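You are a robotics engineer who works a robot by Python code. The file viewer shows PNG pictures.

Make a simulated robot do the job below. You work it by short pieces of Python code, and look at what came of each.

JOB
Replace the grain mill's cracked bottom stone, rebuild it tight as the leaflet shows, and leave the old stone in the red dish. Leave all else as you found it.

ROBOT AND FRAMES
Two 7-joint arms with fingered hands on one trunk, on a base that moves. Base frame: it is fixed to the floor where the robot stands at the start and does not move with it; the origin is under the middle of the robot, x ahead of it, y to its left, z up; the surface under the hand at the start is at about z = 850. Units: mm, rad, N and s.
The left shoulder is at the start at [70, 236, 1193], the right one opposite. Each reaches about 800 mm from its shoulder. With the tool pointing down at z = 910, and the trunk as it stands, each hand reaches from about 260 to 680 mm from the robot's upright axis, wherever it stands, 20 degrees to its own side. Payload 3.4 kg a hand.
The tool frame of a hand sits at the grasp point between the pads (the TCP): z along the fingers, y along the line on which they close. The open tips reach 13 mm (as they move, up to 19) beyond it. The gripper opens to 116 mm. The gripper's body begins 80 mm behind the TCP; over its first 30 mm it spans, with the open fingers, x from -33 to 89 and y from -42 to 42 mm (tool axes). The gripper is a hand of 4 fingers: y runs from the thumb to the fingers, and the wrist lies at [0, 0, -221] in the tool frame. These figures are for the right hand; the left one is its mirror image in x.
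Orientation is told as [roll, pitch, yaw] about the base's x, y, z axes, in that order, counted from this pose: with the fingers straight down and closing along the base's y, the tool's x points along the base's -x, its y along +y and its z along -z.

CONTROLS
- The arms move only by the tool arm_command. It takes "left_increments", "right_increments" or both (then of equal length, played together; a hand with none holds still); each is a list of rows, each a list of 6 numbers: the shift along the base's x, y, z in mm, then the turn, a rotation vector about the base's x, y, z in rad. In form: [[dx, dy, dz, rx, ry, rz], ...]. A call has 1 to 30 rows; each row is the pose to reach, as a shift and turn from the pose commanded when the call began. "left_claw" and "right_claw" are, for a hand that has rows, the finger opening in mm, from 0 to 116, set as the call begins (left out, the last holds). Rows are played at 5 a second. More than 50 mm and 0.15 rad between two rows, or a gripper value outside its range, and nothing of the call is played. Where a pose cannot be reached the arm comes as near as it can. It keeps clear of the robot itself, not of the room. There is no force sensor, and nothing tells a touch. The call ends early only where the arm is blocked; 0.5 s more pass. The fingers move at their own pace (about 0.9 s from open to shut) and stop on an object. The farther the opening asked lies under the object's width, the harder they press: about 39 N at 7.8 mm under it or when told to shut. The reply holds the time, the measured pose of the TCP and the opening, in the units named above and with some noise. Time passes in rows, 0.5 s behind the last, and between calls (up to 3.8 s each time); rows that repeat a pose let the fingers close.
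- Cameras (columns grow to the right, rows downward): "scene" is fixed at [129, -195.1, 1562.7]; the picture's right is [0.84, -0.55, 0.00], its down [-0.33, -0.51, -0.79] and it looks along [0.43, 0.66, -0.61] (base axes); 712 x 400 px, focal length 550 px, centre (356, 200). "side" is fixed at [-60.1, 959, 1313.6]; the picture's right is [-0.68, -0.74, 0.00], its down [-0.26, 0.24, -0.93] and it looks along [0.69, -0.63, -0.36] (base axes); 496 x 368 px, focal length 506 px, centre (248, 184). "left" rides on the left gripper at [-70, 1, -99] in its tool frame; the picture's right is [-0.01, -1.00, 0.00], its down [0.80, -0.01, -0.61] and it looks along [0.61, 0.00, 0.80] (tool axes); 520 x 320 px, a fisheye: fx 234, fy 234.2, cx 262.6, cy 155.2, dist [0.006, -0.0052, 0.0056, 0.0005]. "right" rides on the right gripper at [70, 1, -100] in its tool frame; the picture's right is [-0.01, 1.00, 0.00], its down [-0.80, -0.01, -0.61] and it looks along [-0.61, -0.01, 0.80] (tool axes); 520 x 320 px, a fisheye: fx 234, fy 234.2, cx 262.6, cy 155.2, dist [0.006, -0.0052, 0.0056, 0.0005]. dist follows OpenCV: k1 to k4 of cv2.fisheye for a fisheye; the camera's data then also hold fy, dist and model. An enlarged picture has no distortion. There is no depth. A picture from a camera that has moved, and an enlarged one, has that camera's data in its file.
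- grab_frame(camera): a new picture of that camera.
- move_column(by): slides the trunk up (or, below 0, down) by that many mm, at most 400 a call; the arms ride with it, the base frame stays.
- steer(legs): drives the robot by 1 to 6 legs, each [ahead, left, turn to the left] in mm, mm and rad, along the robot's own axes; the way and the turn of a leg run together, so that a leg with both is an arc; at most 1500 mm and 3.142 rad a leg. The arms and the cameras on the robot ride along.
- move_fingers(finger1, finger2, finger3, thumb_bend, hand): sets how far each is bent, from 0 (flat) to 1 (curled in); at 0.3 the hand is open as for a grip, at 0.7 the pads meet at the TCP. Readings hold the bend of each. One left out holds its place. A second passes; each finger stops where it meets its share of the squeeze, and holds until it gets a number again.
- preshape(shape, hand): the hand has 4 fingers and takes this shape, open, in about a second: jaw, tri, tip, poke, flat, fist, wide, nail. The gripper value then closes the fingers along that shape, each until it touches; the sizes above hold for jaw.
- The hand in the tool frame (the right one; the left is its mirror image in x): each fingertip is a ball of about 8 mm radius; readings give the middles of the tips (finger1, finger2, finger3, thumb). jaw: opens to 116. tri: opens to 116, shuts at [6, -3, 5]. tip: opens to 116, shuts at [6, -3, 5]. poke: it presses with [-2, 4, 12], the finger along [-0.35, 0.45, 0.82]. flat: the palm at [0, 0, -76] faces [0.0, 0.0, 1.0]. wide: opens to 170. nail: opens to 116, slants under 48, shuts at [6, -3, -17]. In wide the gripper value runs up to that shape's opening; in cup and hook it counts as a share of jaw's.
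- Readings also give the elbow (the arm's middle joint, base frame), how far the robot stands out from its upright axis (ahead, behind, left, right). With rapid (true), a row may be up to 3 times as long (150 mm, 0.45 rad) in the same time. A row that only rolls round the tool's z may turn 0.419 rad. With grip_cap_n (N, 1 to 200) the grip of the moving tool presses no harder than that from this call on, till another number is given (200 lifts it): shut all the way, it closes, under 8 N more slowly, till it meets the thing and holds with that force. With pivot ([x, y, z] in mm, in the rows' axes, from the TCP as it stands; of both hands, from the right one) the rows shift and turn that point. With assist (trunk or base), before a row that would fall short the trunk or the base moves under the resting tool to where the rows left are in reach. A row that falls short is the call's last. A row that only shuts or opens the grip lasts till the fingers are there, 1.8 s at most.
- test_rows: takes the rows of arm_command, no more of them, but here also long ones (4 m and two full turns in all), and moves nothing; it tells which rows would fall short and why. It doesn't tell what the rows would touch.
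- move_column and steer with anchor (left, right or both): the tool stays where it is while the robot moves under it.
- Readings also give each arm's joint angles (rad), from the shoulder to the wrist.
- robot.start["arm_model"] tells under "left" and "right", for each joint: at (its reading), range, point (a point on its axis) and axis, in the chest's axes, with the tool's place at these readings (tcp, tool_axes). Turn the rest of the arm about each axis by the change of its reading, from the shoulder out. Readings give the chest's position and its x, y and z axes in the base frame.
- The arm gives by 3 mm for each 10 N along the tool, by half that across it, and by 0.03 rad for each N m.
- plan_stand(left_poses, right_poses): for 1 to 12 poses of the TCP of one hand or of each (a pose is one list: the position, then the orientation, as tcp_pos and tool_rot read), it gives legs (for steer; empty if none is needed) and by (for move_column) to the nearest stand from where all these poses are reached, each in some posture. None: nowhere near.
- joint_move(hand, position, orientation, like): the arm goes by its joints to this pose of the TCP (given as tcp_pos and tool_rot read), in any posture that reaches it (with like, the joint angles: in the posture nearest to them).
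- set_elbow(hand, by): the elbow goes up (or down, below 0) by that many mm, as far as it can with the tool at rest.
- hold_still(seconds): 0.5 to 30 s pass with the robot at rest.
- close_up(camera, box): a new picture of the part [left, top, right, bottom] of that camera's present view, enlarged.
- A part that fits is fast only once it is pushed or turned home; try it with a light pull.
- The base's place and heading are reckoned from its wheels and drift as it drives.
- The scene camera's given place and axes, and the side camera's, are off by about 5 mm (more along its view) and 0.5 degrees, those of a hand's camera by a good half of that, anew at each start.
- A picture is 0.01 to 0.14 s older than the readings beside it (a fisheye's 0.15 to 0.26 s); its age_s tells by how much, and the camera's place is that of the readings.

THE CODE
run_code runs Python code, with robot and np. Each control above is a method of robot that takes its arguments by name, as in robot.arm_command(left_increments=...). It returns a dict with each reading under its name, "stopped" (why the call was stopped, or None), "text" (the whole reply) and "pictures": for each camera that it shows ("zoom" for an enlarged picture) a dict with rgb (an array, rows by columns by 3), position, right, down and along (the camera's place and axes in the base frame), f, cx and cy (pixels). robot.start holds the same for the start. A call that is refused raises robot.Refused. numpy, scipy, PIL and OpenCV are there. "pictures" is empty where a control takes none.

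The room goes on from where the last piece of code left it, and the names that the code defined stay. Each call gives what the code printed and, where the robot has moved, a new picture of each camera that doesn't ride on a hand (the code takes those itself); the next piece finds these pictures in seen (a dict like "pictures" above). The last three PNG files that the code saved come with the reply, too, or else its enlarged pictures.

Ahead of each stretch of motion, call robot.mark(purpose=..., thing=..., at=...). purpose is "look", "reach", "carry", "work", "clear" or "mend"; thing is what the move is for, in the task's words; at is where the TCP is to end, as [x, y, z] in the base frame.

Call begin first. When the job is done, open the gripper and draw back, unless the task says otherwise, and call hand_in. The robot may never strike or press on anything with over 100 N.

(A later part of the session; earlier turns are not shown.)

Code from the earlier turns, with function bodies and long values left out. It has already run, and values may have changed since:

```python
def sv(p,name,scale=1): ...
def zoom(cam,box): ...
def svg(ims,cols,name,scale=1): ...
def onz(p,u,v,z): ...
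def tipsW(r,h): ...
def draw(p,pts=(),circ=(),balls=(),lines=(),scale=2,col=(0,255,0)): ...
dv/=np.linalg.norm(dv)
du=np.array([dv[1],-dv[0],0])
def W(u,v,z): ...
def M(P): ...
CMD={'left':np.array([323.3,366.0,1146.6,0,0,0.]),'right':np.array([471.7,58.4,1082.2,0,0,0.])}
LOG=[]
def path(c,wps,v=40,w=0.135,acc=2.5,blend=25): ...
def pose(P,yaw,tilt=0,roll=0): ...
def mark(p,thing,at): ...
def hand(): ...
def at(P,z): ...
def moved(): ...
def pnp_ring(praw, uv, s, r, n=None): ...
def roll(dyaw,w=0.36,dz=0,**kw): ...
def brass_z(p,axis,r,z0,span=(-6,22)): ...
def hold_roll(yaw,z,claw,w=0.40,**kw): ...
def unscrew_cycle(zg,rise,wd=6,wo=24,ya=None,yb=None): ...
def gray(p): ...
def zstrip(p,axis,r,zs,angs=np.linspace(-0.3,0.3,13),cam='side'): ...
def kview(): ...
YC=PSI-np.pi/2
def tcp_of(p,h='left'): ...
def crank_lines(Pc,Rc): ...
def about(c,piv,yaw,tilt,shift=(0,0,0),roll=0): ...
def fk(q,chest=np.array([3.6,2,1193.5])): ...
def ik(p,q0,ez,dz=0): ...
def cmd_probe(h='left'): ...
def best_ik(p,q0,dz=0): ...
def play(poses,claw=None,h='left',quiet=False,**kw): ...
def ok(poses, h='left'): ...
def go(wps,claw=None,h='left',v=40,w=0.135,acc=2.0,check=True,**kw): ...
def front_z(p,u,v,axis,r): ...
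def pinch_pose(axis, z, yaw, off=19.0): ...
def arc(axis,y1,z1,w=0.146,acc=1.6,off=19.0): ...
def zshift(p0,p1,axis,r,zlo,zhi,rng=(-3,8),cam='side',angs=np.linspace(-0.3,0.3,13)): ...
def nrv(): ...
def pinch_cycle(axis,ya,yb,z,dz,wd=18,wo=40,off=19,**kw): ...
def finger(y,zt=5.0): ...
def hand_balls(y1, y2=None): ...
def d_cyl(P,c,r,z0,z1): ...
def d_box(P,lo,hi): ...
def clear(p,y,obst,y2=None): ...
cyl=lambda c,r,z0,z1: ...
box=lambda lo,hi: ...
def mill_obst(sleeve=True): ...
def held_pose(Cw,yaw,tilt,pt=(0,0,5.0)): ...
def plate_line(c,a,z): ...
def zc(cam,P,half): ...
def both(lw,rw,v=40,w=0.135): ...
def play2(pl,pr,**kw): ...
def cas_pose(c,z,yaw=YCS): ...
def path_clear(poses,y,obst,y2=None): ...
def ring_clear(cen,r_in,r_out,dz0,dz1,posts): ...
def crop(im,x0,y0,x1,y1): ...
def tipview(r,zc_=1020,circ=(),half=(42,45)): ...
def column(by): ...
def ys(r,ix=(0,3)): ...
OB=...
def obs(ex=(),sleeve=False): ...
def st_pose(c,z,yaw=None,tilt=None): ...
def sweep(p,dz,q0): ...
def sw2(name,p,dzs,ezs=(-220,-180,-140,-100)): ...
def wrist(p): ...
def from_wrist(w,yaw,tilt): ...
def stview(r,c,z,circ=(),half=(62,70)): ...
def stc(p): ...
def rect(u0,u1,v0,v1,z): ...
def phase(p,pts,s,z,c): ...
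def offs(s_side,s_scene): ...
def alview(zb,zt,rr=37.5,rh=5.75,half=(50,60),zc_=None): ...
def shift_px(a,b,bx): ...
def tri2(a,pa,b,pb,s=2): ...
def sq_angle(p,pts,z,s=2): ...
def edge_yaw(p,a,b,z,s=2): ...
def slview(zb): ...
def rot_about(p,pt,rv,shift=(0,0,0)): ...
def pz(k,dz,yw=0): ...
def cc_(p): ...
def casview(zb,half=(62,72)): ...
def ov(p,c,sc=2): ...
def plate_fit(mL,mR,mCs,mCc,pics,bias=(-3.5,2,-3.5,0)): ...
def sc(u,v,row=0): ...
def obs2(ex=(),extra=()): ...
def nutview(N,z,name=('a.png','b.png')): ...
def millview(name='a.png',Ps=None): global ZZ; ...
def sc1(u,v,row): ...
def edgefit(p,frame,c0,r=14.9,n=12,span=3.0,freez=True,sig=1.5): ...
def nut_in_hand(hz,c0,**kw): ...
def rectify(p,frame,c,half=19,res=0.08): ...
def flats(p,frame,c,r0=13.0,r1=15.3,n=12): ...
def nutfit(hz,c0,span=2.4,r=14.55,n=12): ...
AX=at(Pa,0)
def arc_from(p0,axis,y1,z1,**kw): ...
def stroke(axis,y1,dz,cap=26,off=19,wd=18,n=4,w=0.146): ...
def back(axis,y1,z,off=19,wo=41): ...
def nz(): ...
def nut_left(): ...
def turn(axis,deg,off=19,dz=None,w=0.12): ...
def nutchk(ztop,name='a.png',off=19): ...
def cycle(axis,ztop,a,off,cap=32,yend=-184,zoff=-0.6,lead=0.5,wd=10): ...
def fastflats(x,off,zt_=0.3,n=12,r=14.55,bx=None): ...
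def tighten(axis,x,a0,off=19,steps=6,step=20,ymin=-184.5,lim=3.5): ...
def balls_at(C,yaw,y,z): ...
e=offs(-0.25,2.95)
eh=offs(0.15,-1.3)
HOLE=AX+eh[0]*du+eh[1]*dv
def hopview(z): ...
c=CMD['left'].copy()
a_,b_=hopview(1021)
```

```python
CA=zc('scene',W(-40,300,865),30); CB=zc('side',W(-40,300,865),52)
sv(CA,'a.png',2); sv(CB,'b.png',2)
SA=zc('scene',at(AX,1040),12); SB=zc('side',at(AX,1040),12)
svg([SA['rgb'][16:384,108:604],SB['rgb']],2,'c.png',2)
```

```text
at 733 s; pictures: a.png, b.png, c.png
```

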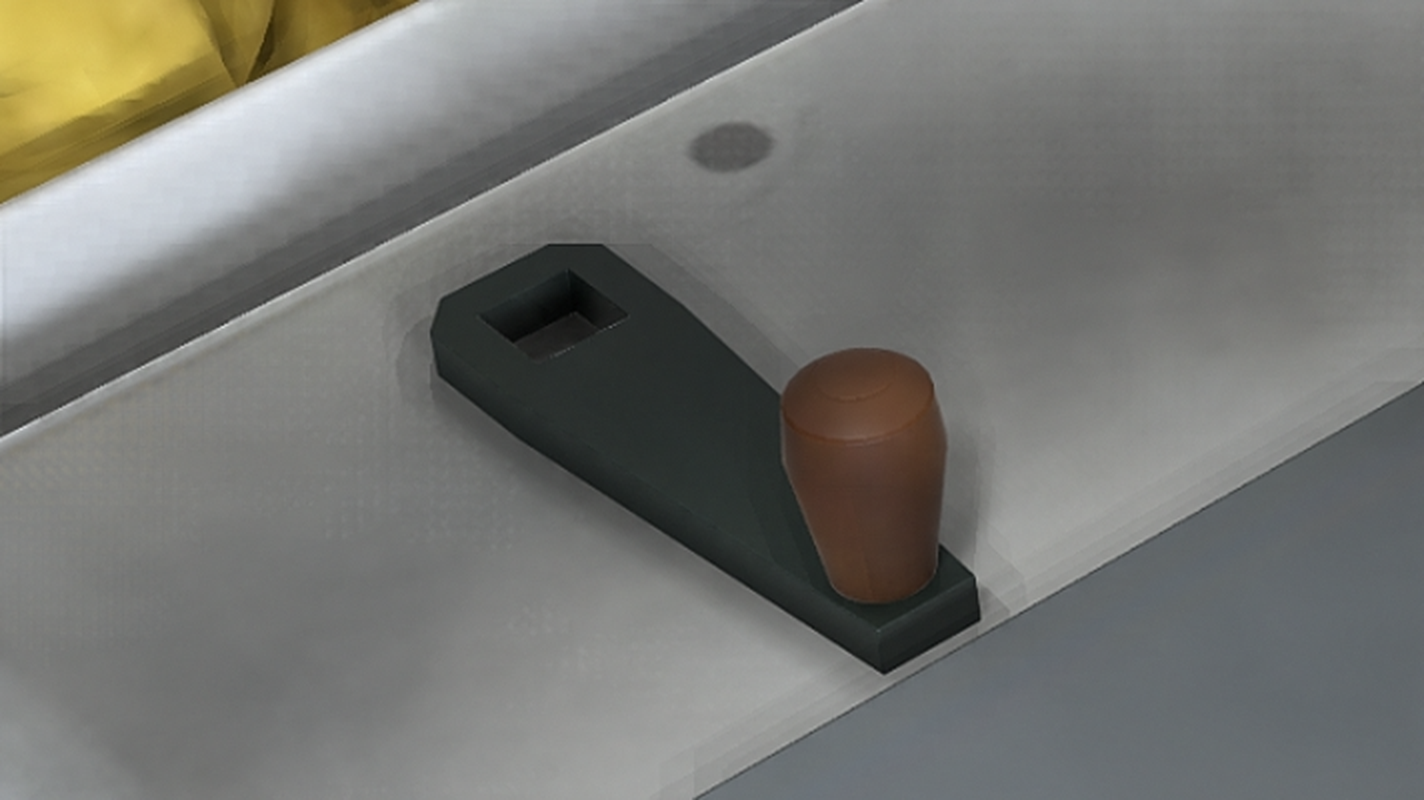

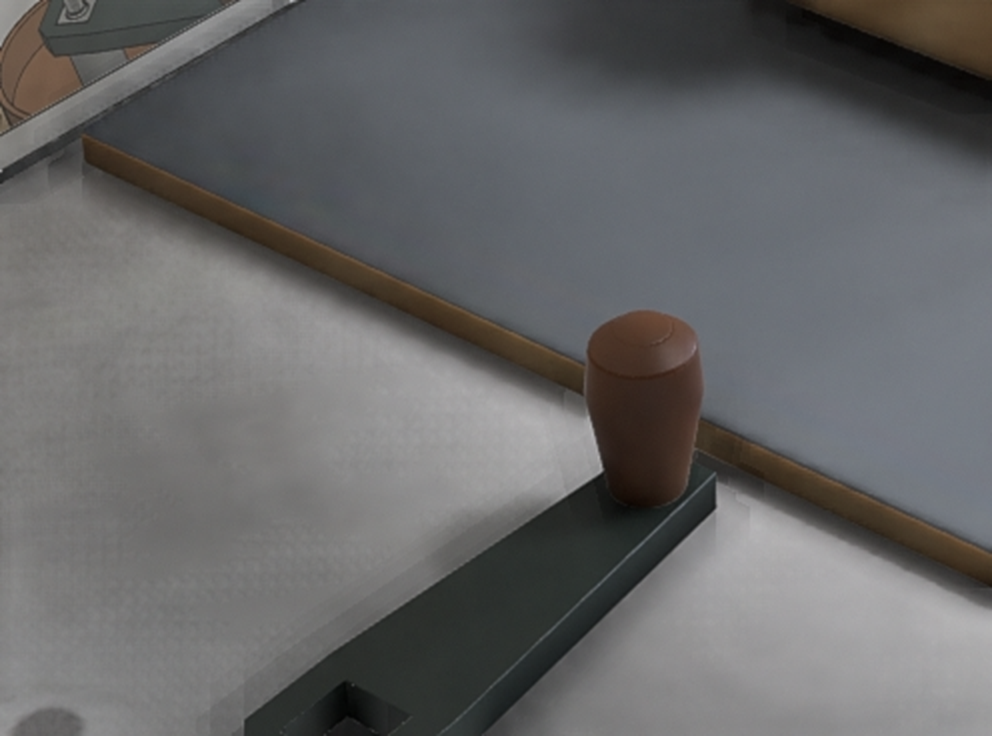

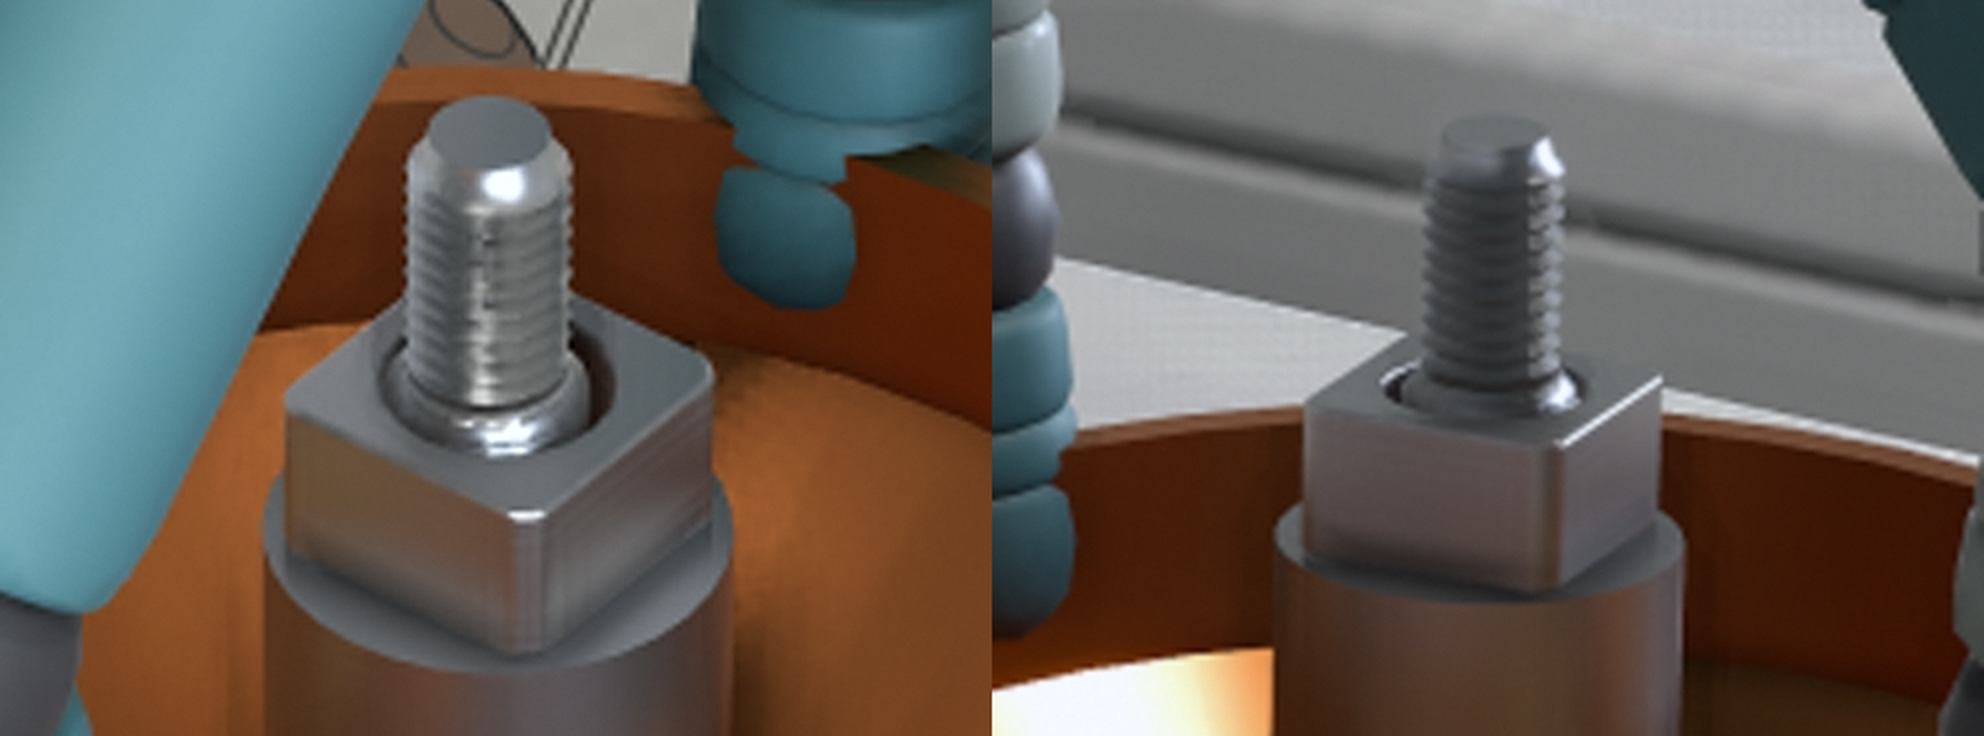

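```python
Q,e=tri2(CA,(627,314),CB,(348,681)); print('hole corner',M(Q),e)
Q2,e=tri2(CA,(878,630),CB,(716,473)); print('end corner',M(Q2),e)
zc_=(Q[2]+Q2[2])/2
pts={'h1':(479,317),'h2':(569,269),'h3':(627,314),'h4':(539,363),'e1':(878,630),'e2':(975,574),'s1':(682,303),'t1':(601,245),'t2':(549,245),'t3':(440,299),'t4':(431,328)}
PC={k:onz(CA,u/2,v/2,zc_) for k,(u,v) in pts.items()}
for k in PC: print(k,M(PC[k]).round(1))
HC=np.mean([PC[k] for k in ('h1','h2','h3','h4')],0); EC=(PC['e1']+PC['e2'])/2
d=EC-HC; print('hole',M(HC),'end',M(EC),'dir',np.degrees(np.arctan2(d[1],d[0])),np.linalg.norm(d))
def s2(u,v): return (u+216,v+32)
print(edge_yaw(SA,s2(290,408),s2(510,515),1038.8),edge_yaw(SA,s2(545,510),s2(712,385),1038.8),edge_yaw(SB,(1308-992,408),(1550-992,447),1038.8),edge_yaw(SB,(1565-992,445),(1661-992,381),1038.8))
print(M(tri2(SA,s2(489,133),SB,(1496-992,132))[0]))
print(M(tri2(SA,s2(497,392),SB,(1484-992,388))[0]), M(onz(SA,(499+216)/2,(388+32)/2,1038.8)))
```

```text
hole corner [-32.865 333.141 859.484] 0.5270406479112041
end corner [-50.064 245.842 859.182] 0.19351583758363292
h1 [-49.  349.  859.3]
h2 [-32.2 349.2 859.3]
h3 [-32.5 333.5 859.3]
h4 [-49.  333.  859.3]
e1 [-50.  245.8 859.3]
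e2 [-32.3 245.9 859.3]
s1 [-24.9 329.8 859.3]
t1 [-25.2 350.8 859.3]
t2 [-30.9 356.5 859.3]
t3 [-50.7 357.  859.3]
t4 [-55.8 351.9 859.3]
hole [-40.68  341.173 859.333] end [-41.179 245.838 859.333] dir -77.95827417911258 95.33681646174553
19.0 17.5 20.4 19.0
[  -3.237    0.752 1053.904]
[  -2.818    0.346 1038.521] [  -3.073    0.079 1038.8  ]
at 733 s; pictures: none, as the robot has not moved
```

```python
AX=at(W(-3.2,0.7,0),0)
OB['hopper']=cyl(HOLE,47,1005,1022.5)
YK=np.radians(-77.96); dk=np.array([np.cos(YK),np.sin(YK),0])
GC=at(HC+42*dk,860)
c=CMD['left'].copy()
c1=c.copy(); c1[2]-=0.6
a1=c.copy(); a1[2]=1032; a1[:3]+=8*dv
a2=pose(W(-8,125,1035),YC)
p1=[c1,c1]+path(c1,[(a1,12),a2],acc=1.6)
a3=pose(at(GC+np.array([0.5,0.5,0]),960),YK); a4=a3.copy(); a4[2]=882
p2=path(a2,[a3,(a4,30)])
print(ok(p1+p2),path_clear(p1[1:],60,obs2())[:4],path_clear(p2[:3],60,obs2())[:3],path_clear(p2,30,obs2())[:4])
mark('clear','hopper',a2)
play(p1,claw=104,quiet=True)
mark('reach','crank',GC)
r=play(p2,claw=44)
h=hand(); sv(h,'c.png',2)
bl=balls_at(GC,YK,30,877)
a_=zc('scene',at(GC,875),40); b_=zc('side',at(GC,880),60)
for p_,n_ in ((a_,'a.png'),(b_,'b.png')):
    sv({'rgb':draw(p_,balls=bl)},n_)
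print(M(GC))
```

```text
True [(5.1, 'hopper', 'tip'), (25.2, 'plate', 'tip'), (34.8, 'cas', 'tip'), (36.0, 'spindle', 'prox')] [(41.4, 'plate', 'tip'), (48.5, 'nutL', 'tip'), (56.7, 'studL', 'tip')] [(13.0, 'crank', 'tip'), (17.6, 'handle', 'tip'), (32.0, 'nutL', 'tip'), (38.0, 'studL', 'tip')]
t 738.6 M [-41.1 297.  882.5] yaw -1.361 err [-0.3 -2.7  0.5] [ 0.    -0.002  0.003] w 43.0 stop None
   j [0.986, 1.368, -1.178, 0.972, 1.581, -1.354, -0.208] tips [[-19.7, 29.5, 5.0], [18.7, 30.1, 5.1], [19.6, -29.4, 5.8], [-18.6, -30.4, 5.2]]
[-40.901 299.174 860.   ]
at 739 s; pictures: scene, side, c.png, a.png, b.png
```

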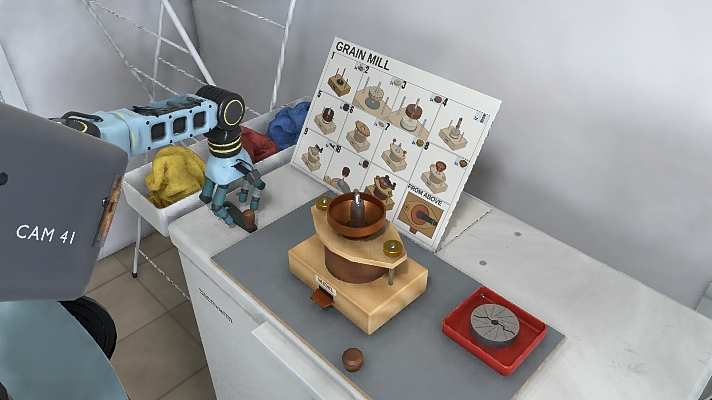

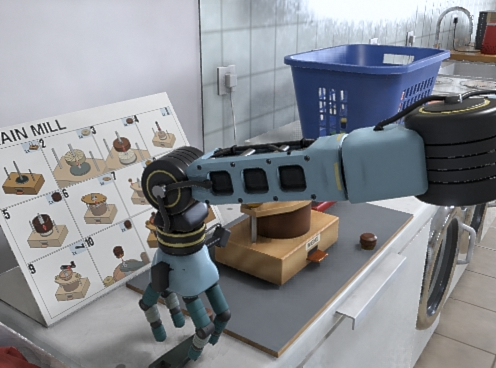

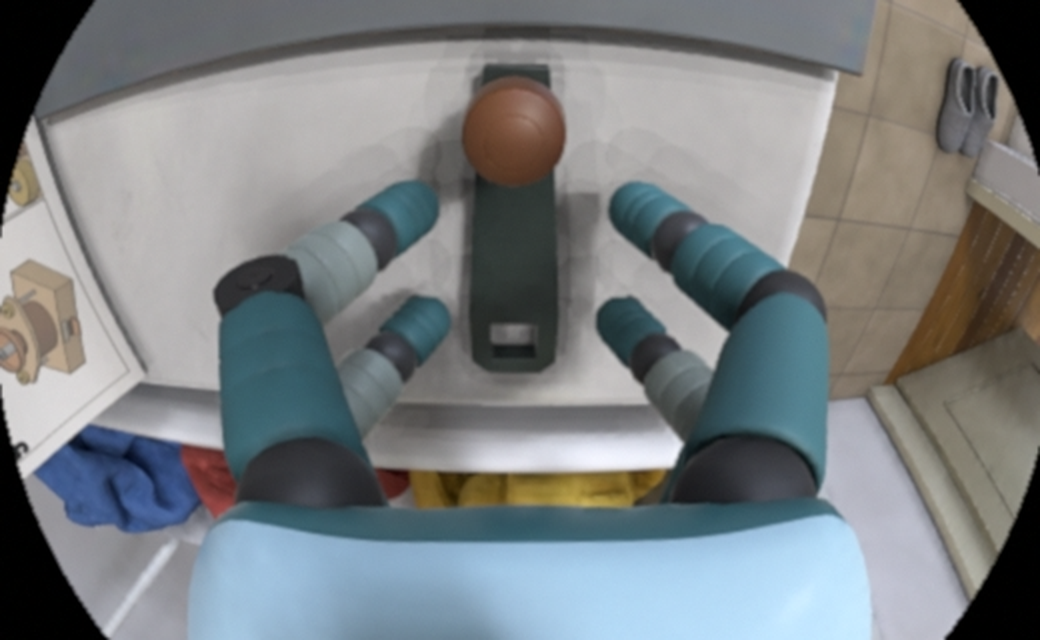

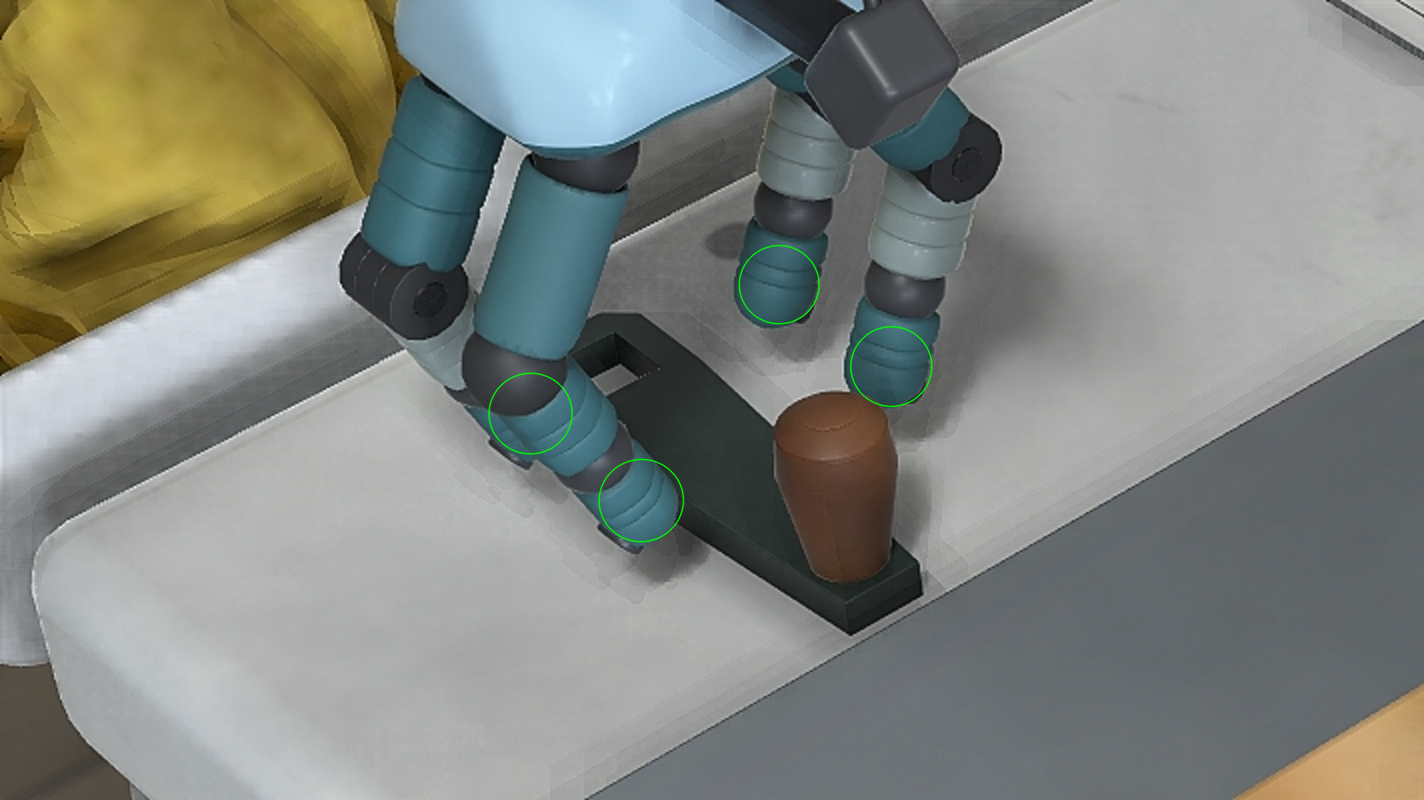

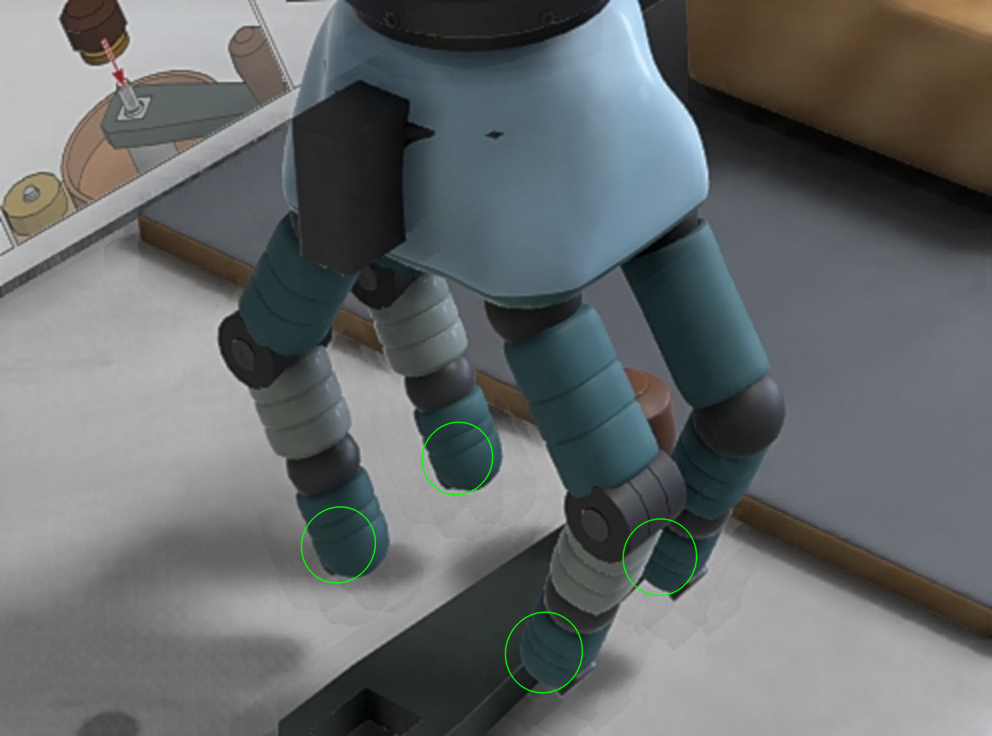

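```python
g=CMD['left'].copy(); g[:3]+=2.2*du+1.5*dv; g[2]=860.5
r=go([(g,11)])
r=play([g]*5,claw=0,grip_cap_n=22)
HC0=hand(); sv(HC0,'c.png',2)
a_=zc('scene',at(GC,865),30); b_=zc('side',at(GC,865),45)
sv(a_,'a.png',2); sv(b_,'b.png',2)
print(tipsW(r,'left')[:,2])
```

```text
t 739.9 M [-40.  299.  863.8] yaw -1.361 err [-1.4 -2.4  3.3] [0.003 0.001 0.006] w 43.5 stop None
   j [0.963, 1.312, -1.18, 0.887, 1.583, -1.321, -0.244] tips [[-19.7, 29.5, 5.0], [18.7, 30.1, 5.1], [19.6, -29.4, 5.8], [-18.6, -30.4, 5.2]]
t 741.6 M [-40.7 299.1 863. ] yaw -1.361 err [-2.1 -2.4  2.5] [ 0.003 -0.     0.006] w 22.5 stop None
   j [0.962, 1.314, -1.18, 0.89, 1.583, -1.319, -0.241] tips [[-18.3, 16.9, 4.3], [18.4, 18.9, 3.5], [19.5, -20.4, 3.2], [-19.2, -17.6, 4.2]]
[858.662 859.574 859.838 858.725]
at 742 s; pictures: scene, side, c.png, a.png, b.png
```

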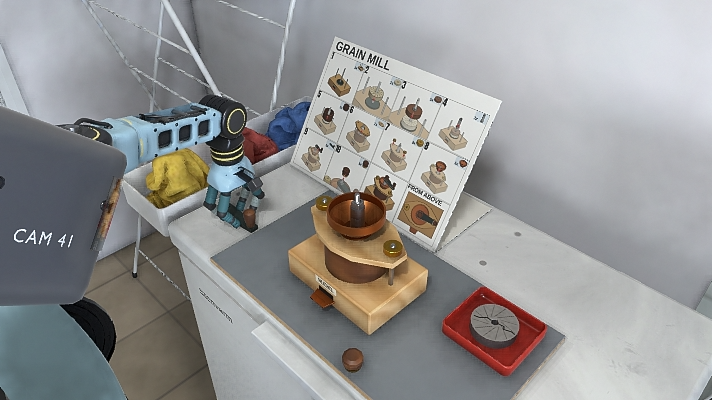

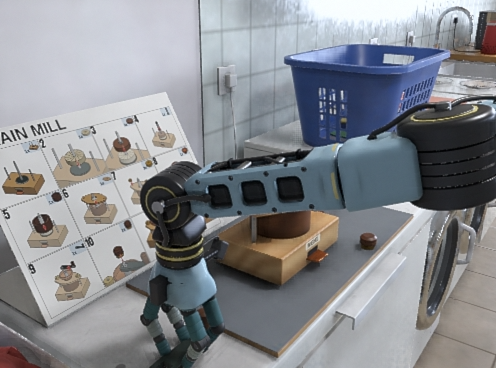

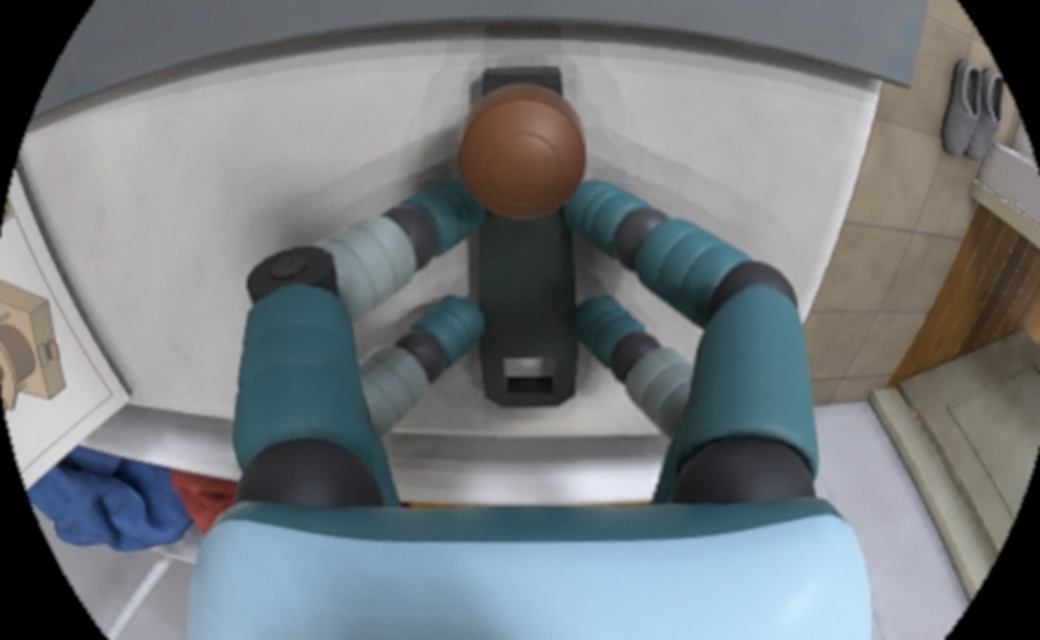

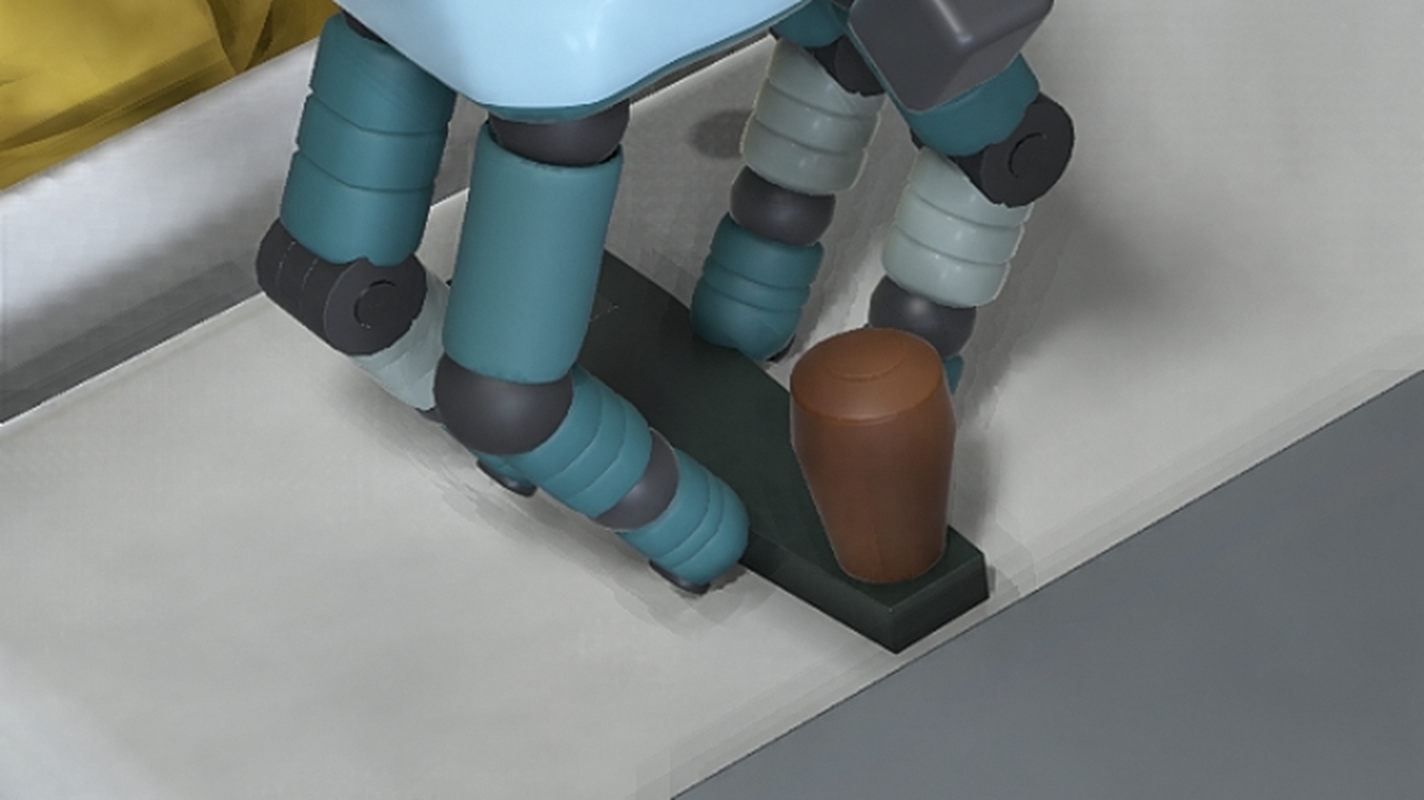

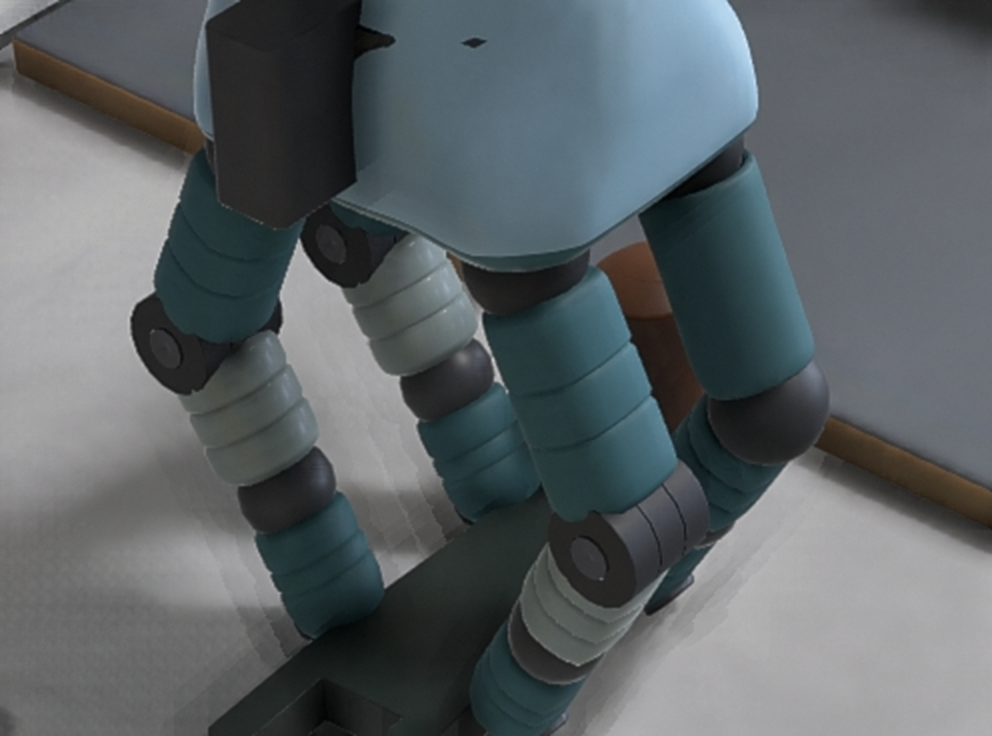

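```python
for c_,h_,r_ in LOG:
    if h_!='left': continue
    m=M(c_[:3])
    if (m[1]<-350 and c_[2]<900) or (abs(m[1]-300)<12 and abs(m[0]+39)<6 and c_[2]<900) or (abs(m[1]+41)<4 and abs(m[0])<5 and c_[2]>1020 and r_['clock']<200):
        print(r_['clock'],m.round(1),'act z',r_['left_tcp_pos'][2],'w',r_['left_gripper_width'],r_['left_fingertips'])
b_=zc('scene',W(-58,280,856),10); sv(b_,'a.png',2)
b_=zc('side',W(-25,318,856),14); sv(b_,'b.png',2)
```

```text
60.0 [  -0.  -43. 1068.] act z 1067.6 w 46.1 [[-18.9, 30.8, 4.5], [18.5, 30.9, 5.5], [19.6, -31.3, 4.7], [-19.1, -31.0, 4.4]]
61.3 [   1.2  -42.  1038. ] act z 1037.8 w 46.1 [[-18.9, 30.8, 4.5], [18.5, 30.9, 5.5], [19.6, -31.3, 4.7], [-19.1, -31.0, 4.4]]
62.9 [   1.2  -42.  1038. ] act z 1037.7 w 22.1 [[-19.4, 18.5, 4.1], [18.6, 20.3, 4.4], [18.8, -20.5, 4.7], [-18.4, -15.7, 3.3]]
65.6 [   1.2  -41.3 1074.8] act z 1075.5 w 22.4 [[-19.4, 18.5, 4.1], [18.6, 20.3, 4.4], [18.8, -20.5, 4.7], [-18.4, -15.7, 3.3]]
71.6 [-38.  300.  862.3] act z 863.6 w 22.4 [[-19.4, 18.5, 4.1], [18.6, 20.3, 4.4], [18.8, -19.5, 4.4], [-18.4, -15.7, 3.3]]
73.1 [-38.  300.  862.3] act z 863.7 w 40.9 [[-18.8, 27.5, 4.8], [19.6, 28.6, 3.8], [19.1, -30.3, 3.5], [-18.1, -26.3, 4.9]]
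264.3 [ -45. -394.  871.] act z 868.7 w 104.7 [[-18.5, 59.6, 5.6], [19.2, 59.4, 5.2], [19.3, -57.1, 6.1], [-19.3, -57.8, 4.2]]
265.7 [ -45.  -394.   864.8] act z 864.1 w 104.7 [[-18.5, 59.6, 5.6], [19.2, 59.4, 5.2], [19.3, -57.1, 6.1], [-19.3, -57.8, 4.2]]
266.9 [ -45.  -394.   864.8] act z 864.5 w 115.4 [[-19.5, 64.3, 5.5], [19.6, 65.1, 5.0], [18.8, -65.6, 4.0], [-18.9, -64.7, 5.7]]
438.4 [ -45. -394.  897.] act z 896.4 w 116.0 [[-18.7, 65.8, 5.8], [18.9, 66.0, 4.8], [18.2, -65.6, 5.5], [-18.4, -65.8, 5.1]]
439.8 [ -47.5 -394.7  865.3] act z 865.4 w 116.0 [[-18.7, 65.8, 5.8], [18.9, 66.0, 4.8], [18.2, -65.6, 5.5], [-18.4, -65.8, 5.1]]
441.3 [ -47.5 -394.7  865.3] act z 865.6 w 103.3 [[-18.7, 58.7, 4.4], [19.5, 59.4, 4.7], [19.0, -57.7, 5.2], [-19.2, -57.7, 4.5]]
442.9 [ -47.5 -394.7  893.3] act z 892.1 w 3.1 [[-19.1, 5.9, 6.0], [18.6, 9.1, 5.3], [19.1, -8.7, 5.3], [-17.8, -12.5, 5.4]]
445.3 [ -50.8 -407.8  888. ] act z 888.0 w 115.2 [[-18.9, 67.8, 5.0], [18.8, 65.6, 5.5], [19.5, -65.9, 4.3], [-18.8, -66.4, 3.5]]
446.9 [ -50.8 -407.8  860.5] act z 862.0 w 115.2 [[-18.8, 65.7, 3.8], [18.8, 65.6, 5.5], [19.0, -67.3, 4.5], [-17.9, -67.3, 4.7]]
448.2 [ -50.8 -407.8  860.5] act z 861.0 w 99.3 [[-18.7, 59.1, 4.5], [18.2, 59.9, 4.9], [19.0, -58.7, 4.4], [-19.0, -58.5, 3.5]]
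449.8 [ -50.8 -407.8  886.5] act z 886.4 w 99.3 [[-18.7, 59.1, 4.5], [18.2, 59.9, 4.9], [19.0, -58.7, 4.4], [-19.0, -58.5, 3.5]]
738.6 [-40.3 299.6 882. ] act z 882.5 w 43.0 [[-19.7, 29.5, 5.0], [18.7, 30.1, 5.1], [19.6, -29.4, 5.8], [-18.6, -30.4, 5.2]]
739.9 [-38.1 301.1 860.5] act z 863.8 w 43.5 [[-19.7, 29.5, 5.0], [18.7, 30.1, 5.1], [19.6, -29.4, 5.8], [-18.6, -30.4, 5.2]]
741.6 [-38.1 301.1 860.5] act z 863.0 w 22.5 [[-18.3, 16.9, 4.3], [18.4, 18.9, 3.5], [19.5, -20.4, 3.2], [-19.2, -17.6, 4.2]]
at 742 s; pictures: a.png, b.png
```

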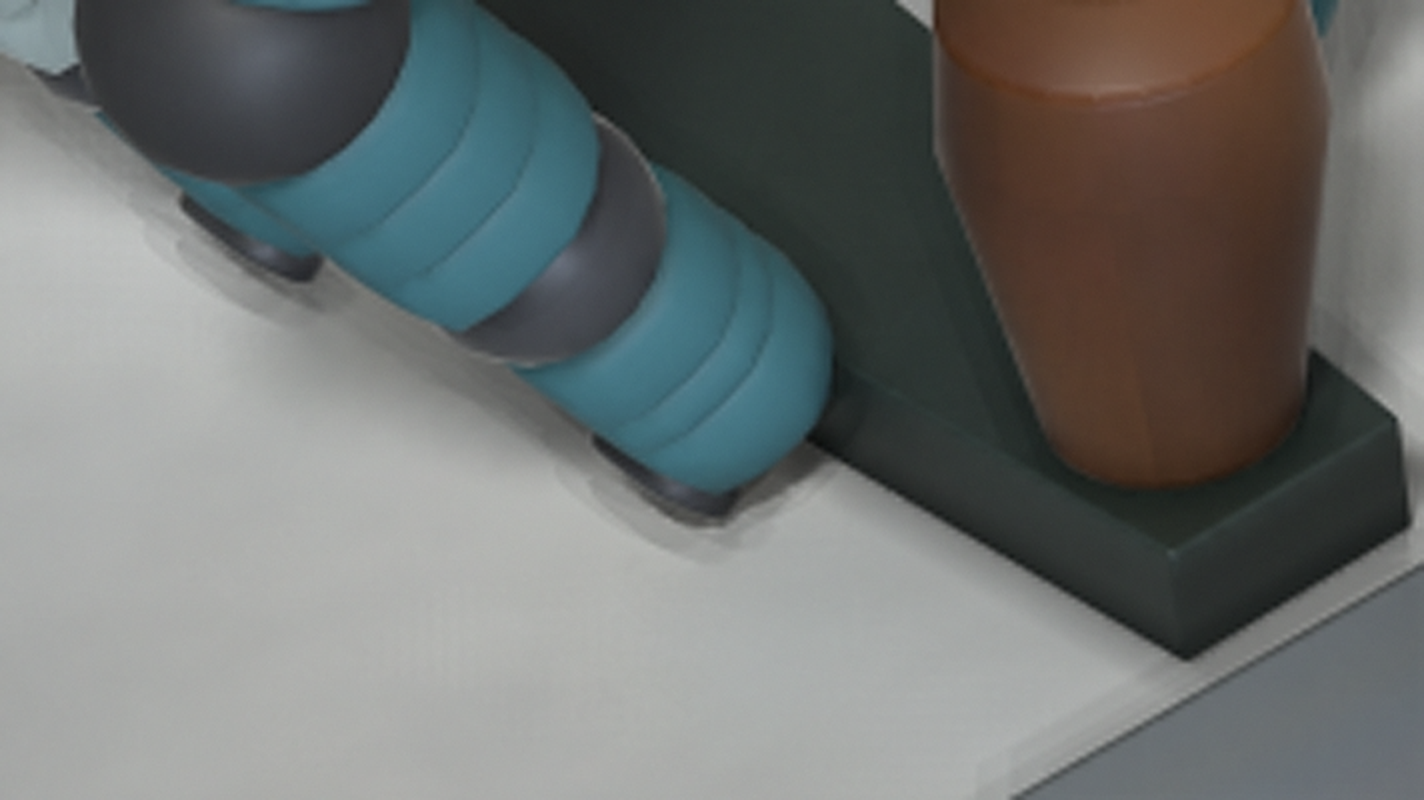

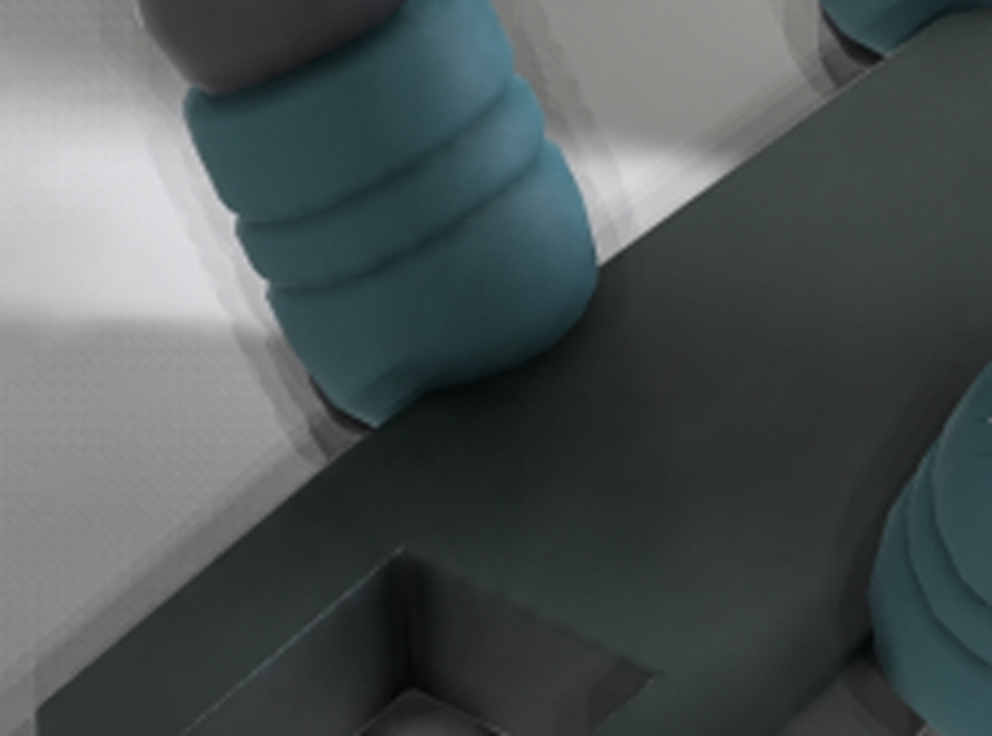

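```python
g=CMD['left'].copy(); g[2]=856.3
r=play([CMD['left'],g,g],claw=33)
r=play([g]*5,claw=0,grip_cap_n=24)
HC0=hand(); sv(HC0,'c.png',2)
print(tipsW(r,'left')[:,2])
b_=zc('scene',W(-58,280,856),10); sv(b_,'a.png',2)
b_=zc('side',W(-25,318,856),14); sv(b_,'b.png',2)
```

```text
t 743.4 M [-40.1 299.2 862.5] yaw -1.361 err [-1.6 -2.2  6.2] [ 0.007 -0.001  0.005] w 34.4 stop None
   j [0.962, 1.309, -1.18, 0.883, 1.58, -1.316, -0.243] tips [[-18.3, 21.9, 3.9], [18.7, 22.3, 3.9], [18.5, -26.2, 4.2], [-18.3, -23.8, 4.2]]
t 745.0 M [-38.  297.  863.3] yaw -1.361 err [ 1.  -3.9  7. ] [ 0.008 -0.008  0.004] w 23.1 stop None
   j [0.96, 1.311, -1.18, 0.887, 1.581, -1.311, -0.241] tips [[-18.8, 17.1, 3.8], [19.0, 20.0, 4.0], [18.6, -21.2, 3.8], [-18.6, -16.0, 2.9]]
[859.541 859.594 859.421 860.145]
at 745 s; pictures: scene, side, c.png, a.png, b.png
```

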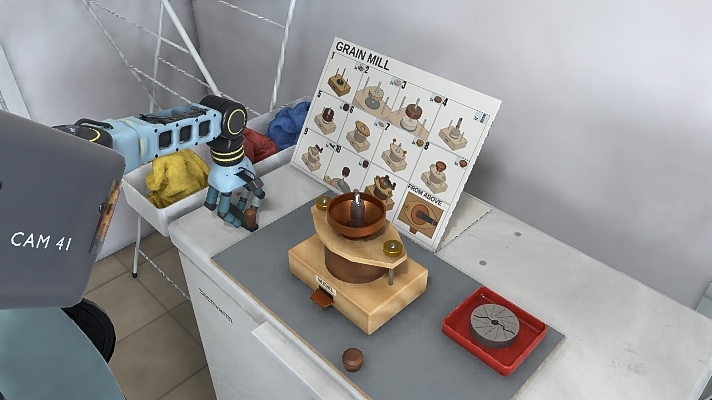

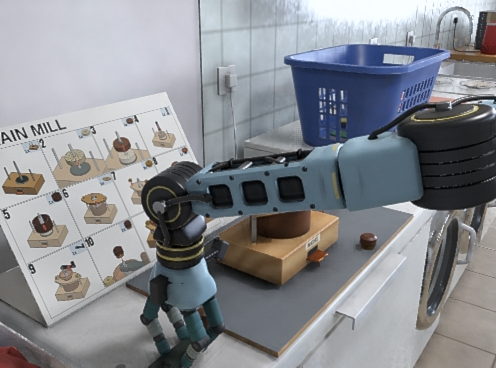

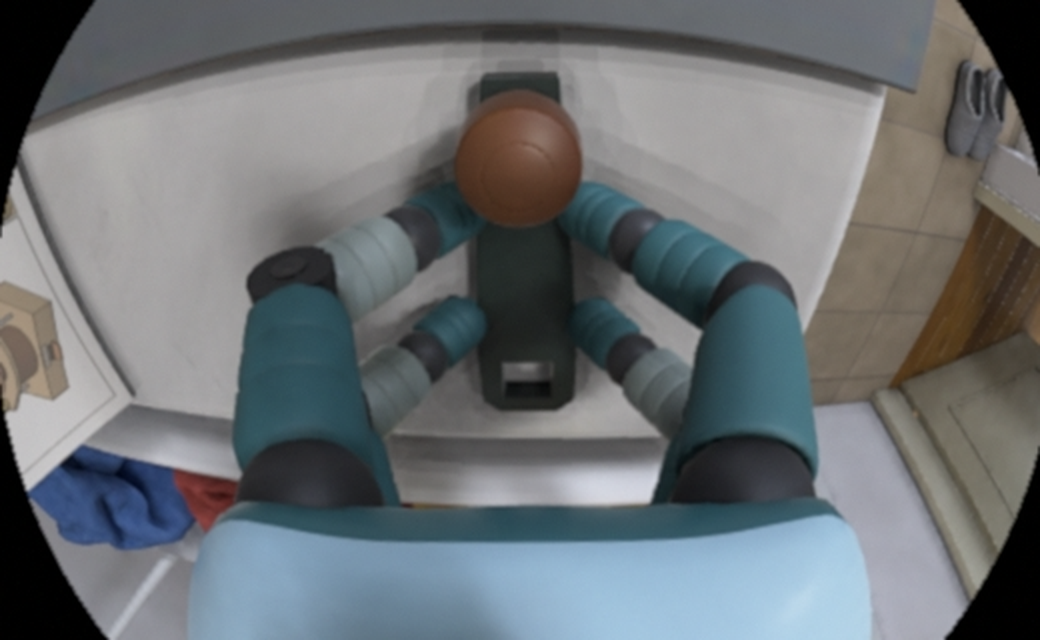

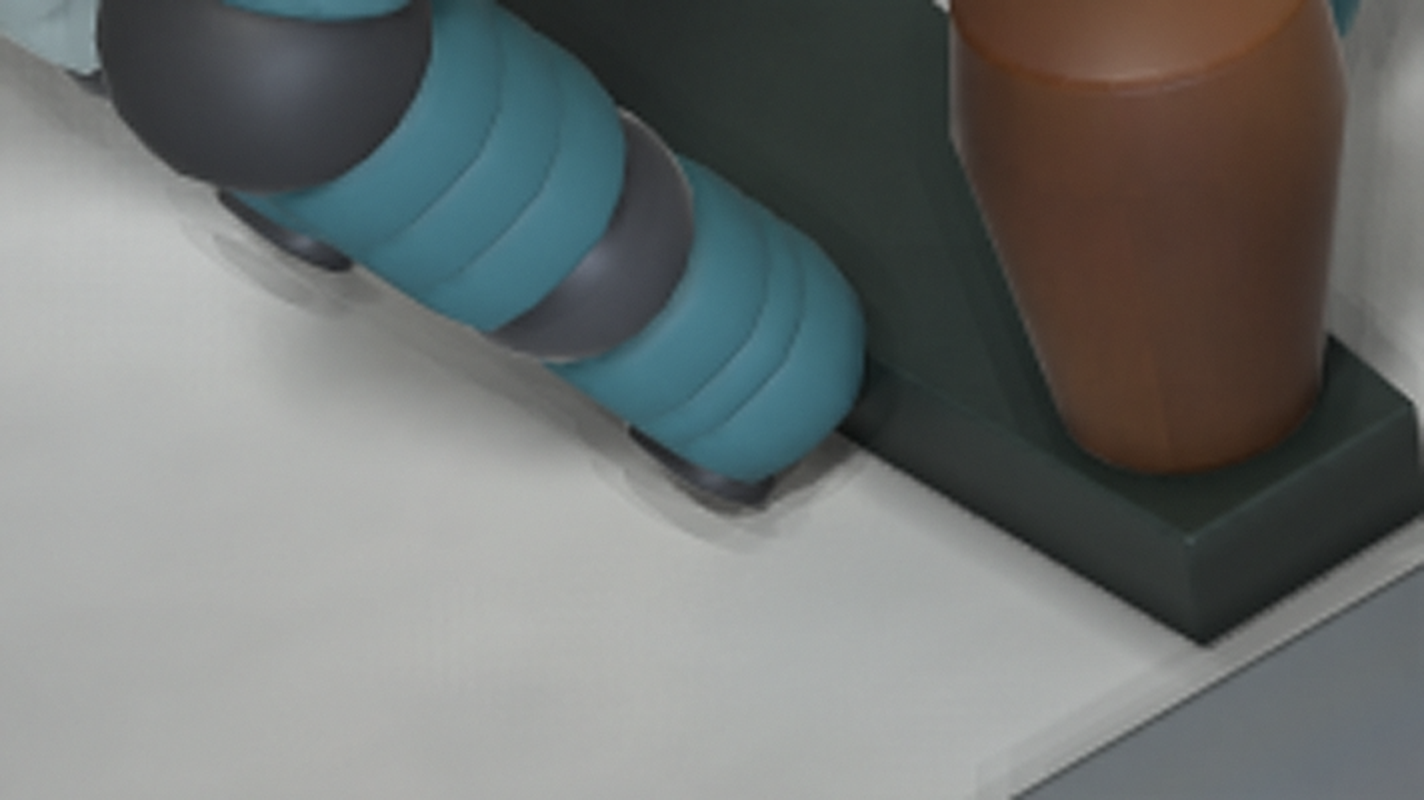

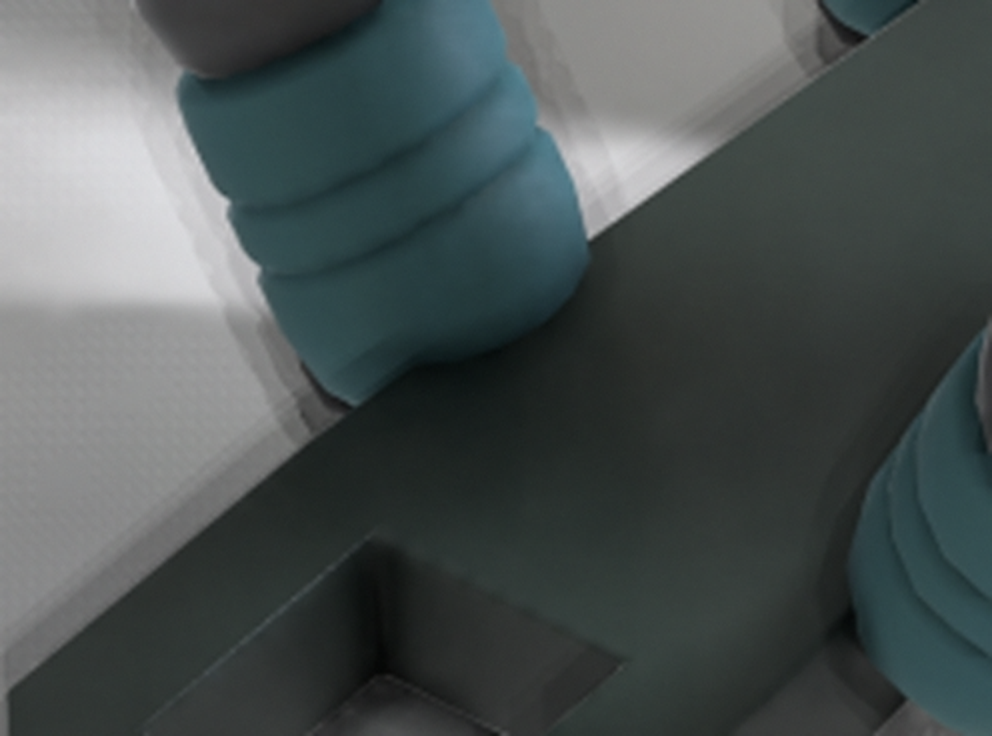

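```python
Z0=zoom('left',[222,130,302,210])
mark('carry','crank',at(AX+42*dk,1042))
g=CMD['left'].copy(); g[2]=873
r=go([(g,6)])
Z1=zoom('left',[222,130,302,210]); HC1=hand()
print(shift_px(Z0,Z1,[150,270,400,500]),shift_px(HC0,HC1,[228,42,292,112]))
svg([Z0['rgb'],Z1['rgb']],2,'c.png',1.5)
b_=zc('scene',W(-58,280,866),10); sv(b_,'a.png',2)
b_=zc('side',W(-25,318,866),14); sv(b_,'b.png',2)
```

```text
t 746.4 M [-38.8 301.8 872.7] yaw -1.361 err [-0.8  0.6 -0.3] [0.001 0.    0.003] w 23.1 stop None
   j [0.974, 1.328, -1.169, 0.906, 1.574, -1.34, -0.239] tips [[-18.8, 17.1, 3.8], [19.0, 20.0, 4.0], [18.6, -21.2, 3.8], [-18.6, -16.0, 2.9]]
(0.25, 0.25, 0.94) (-0.25, -0.25, 0.98)
at 746 s; pictures: scene, side, c.png, a.png, b.png
```

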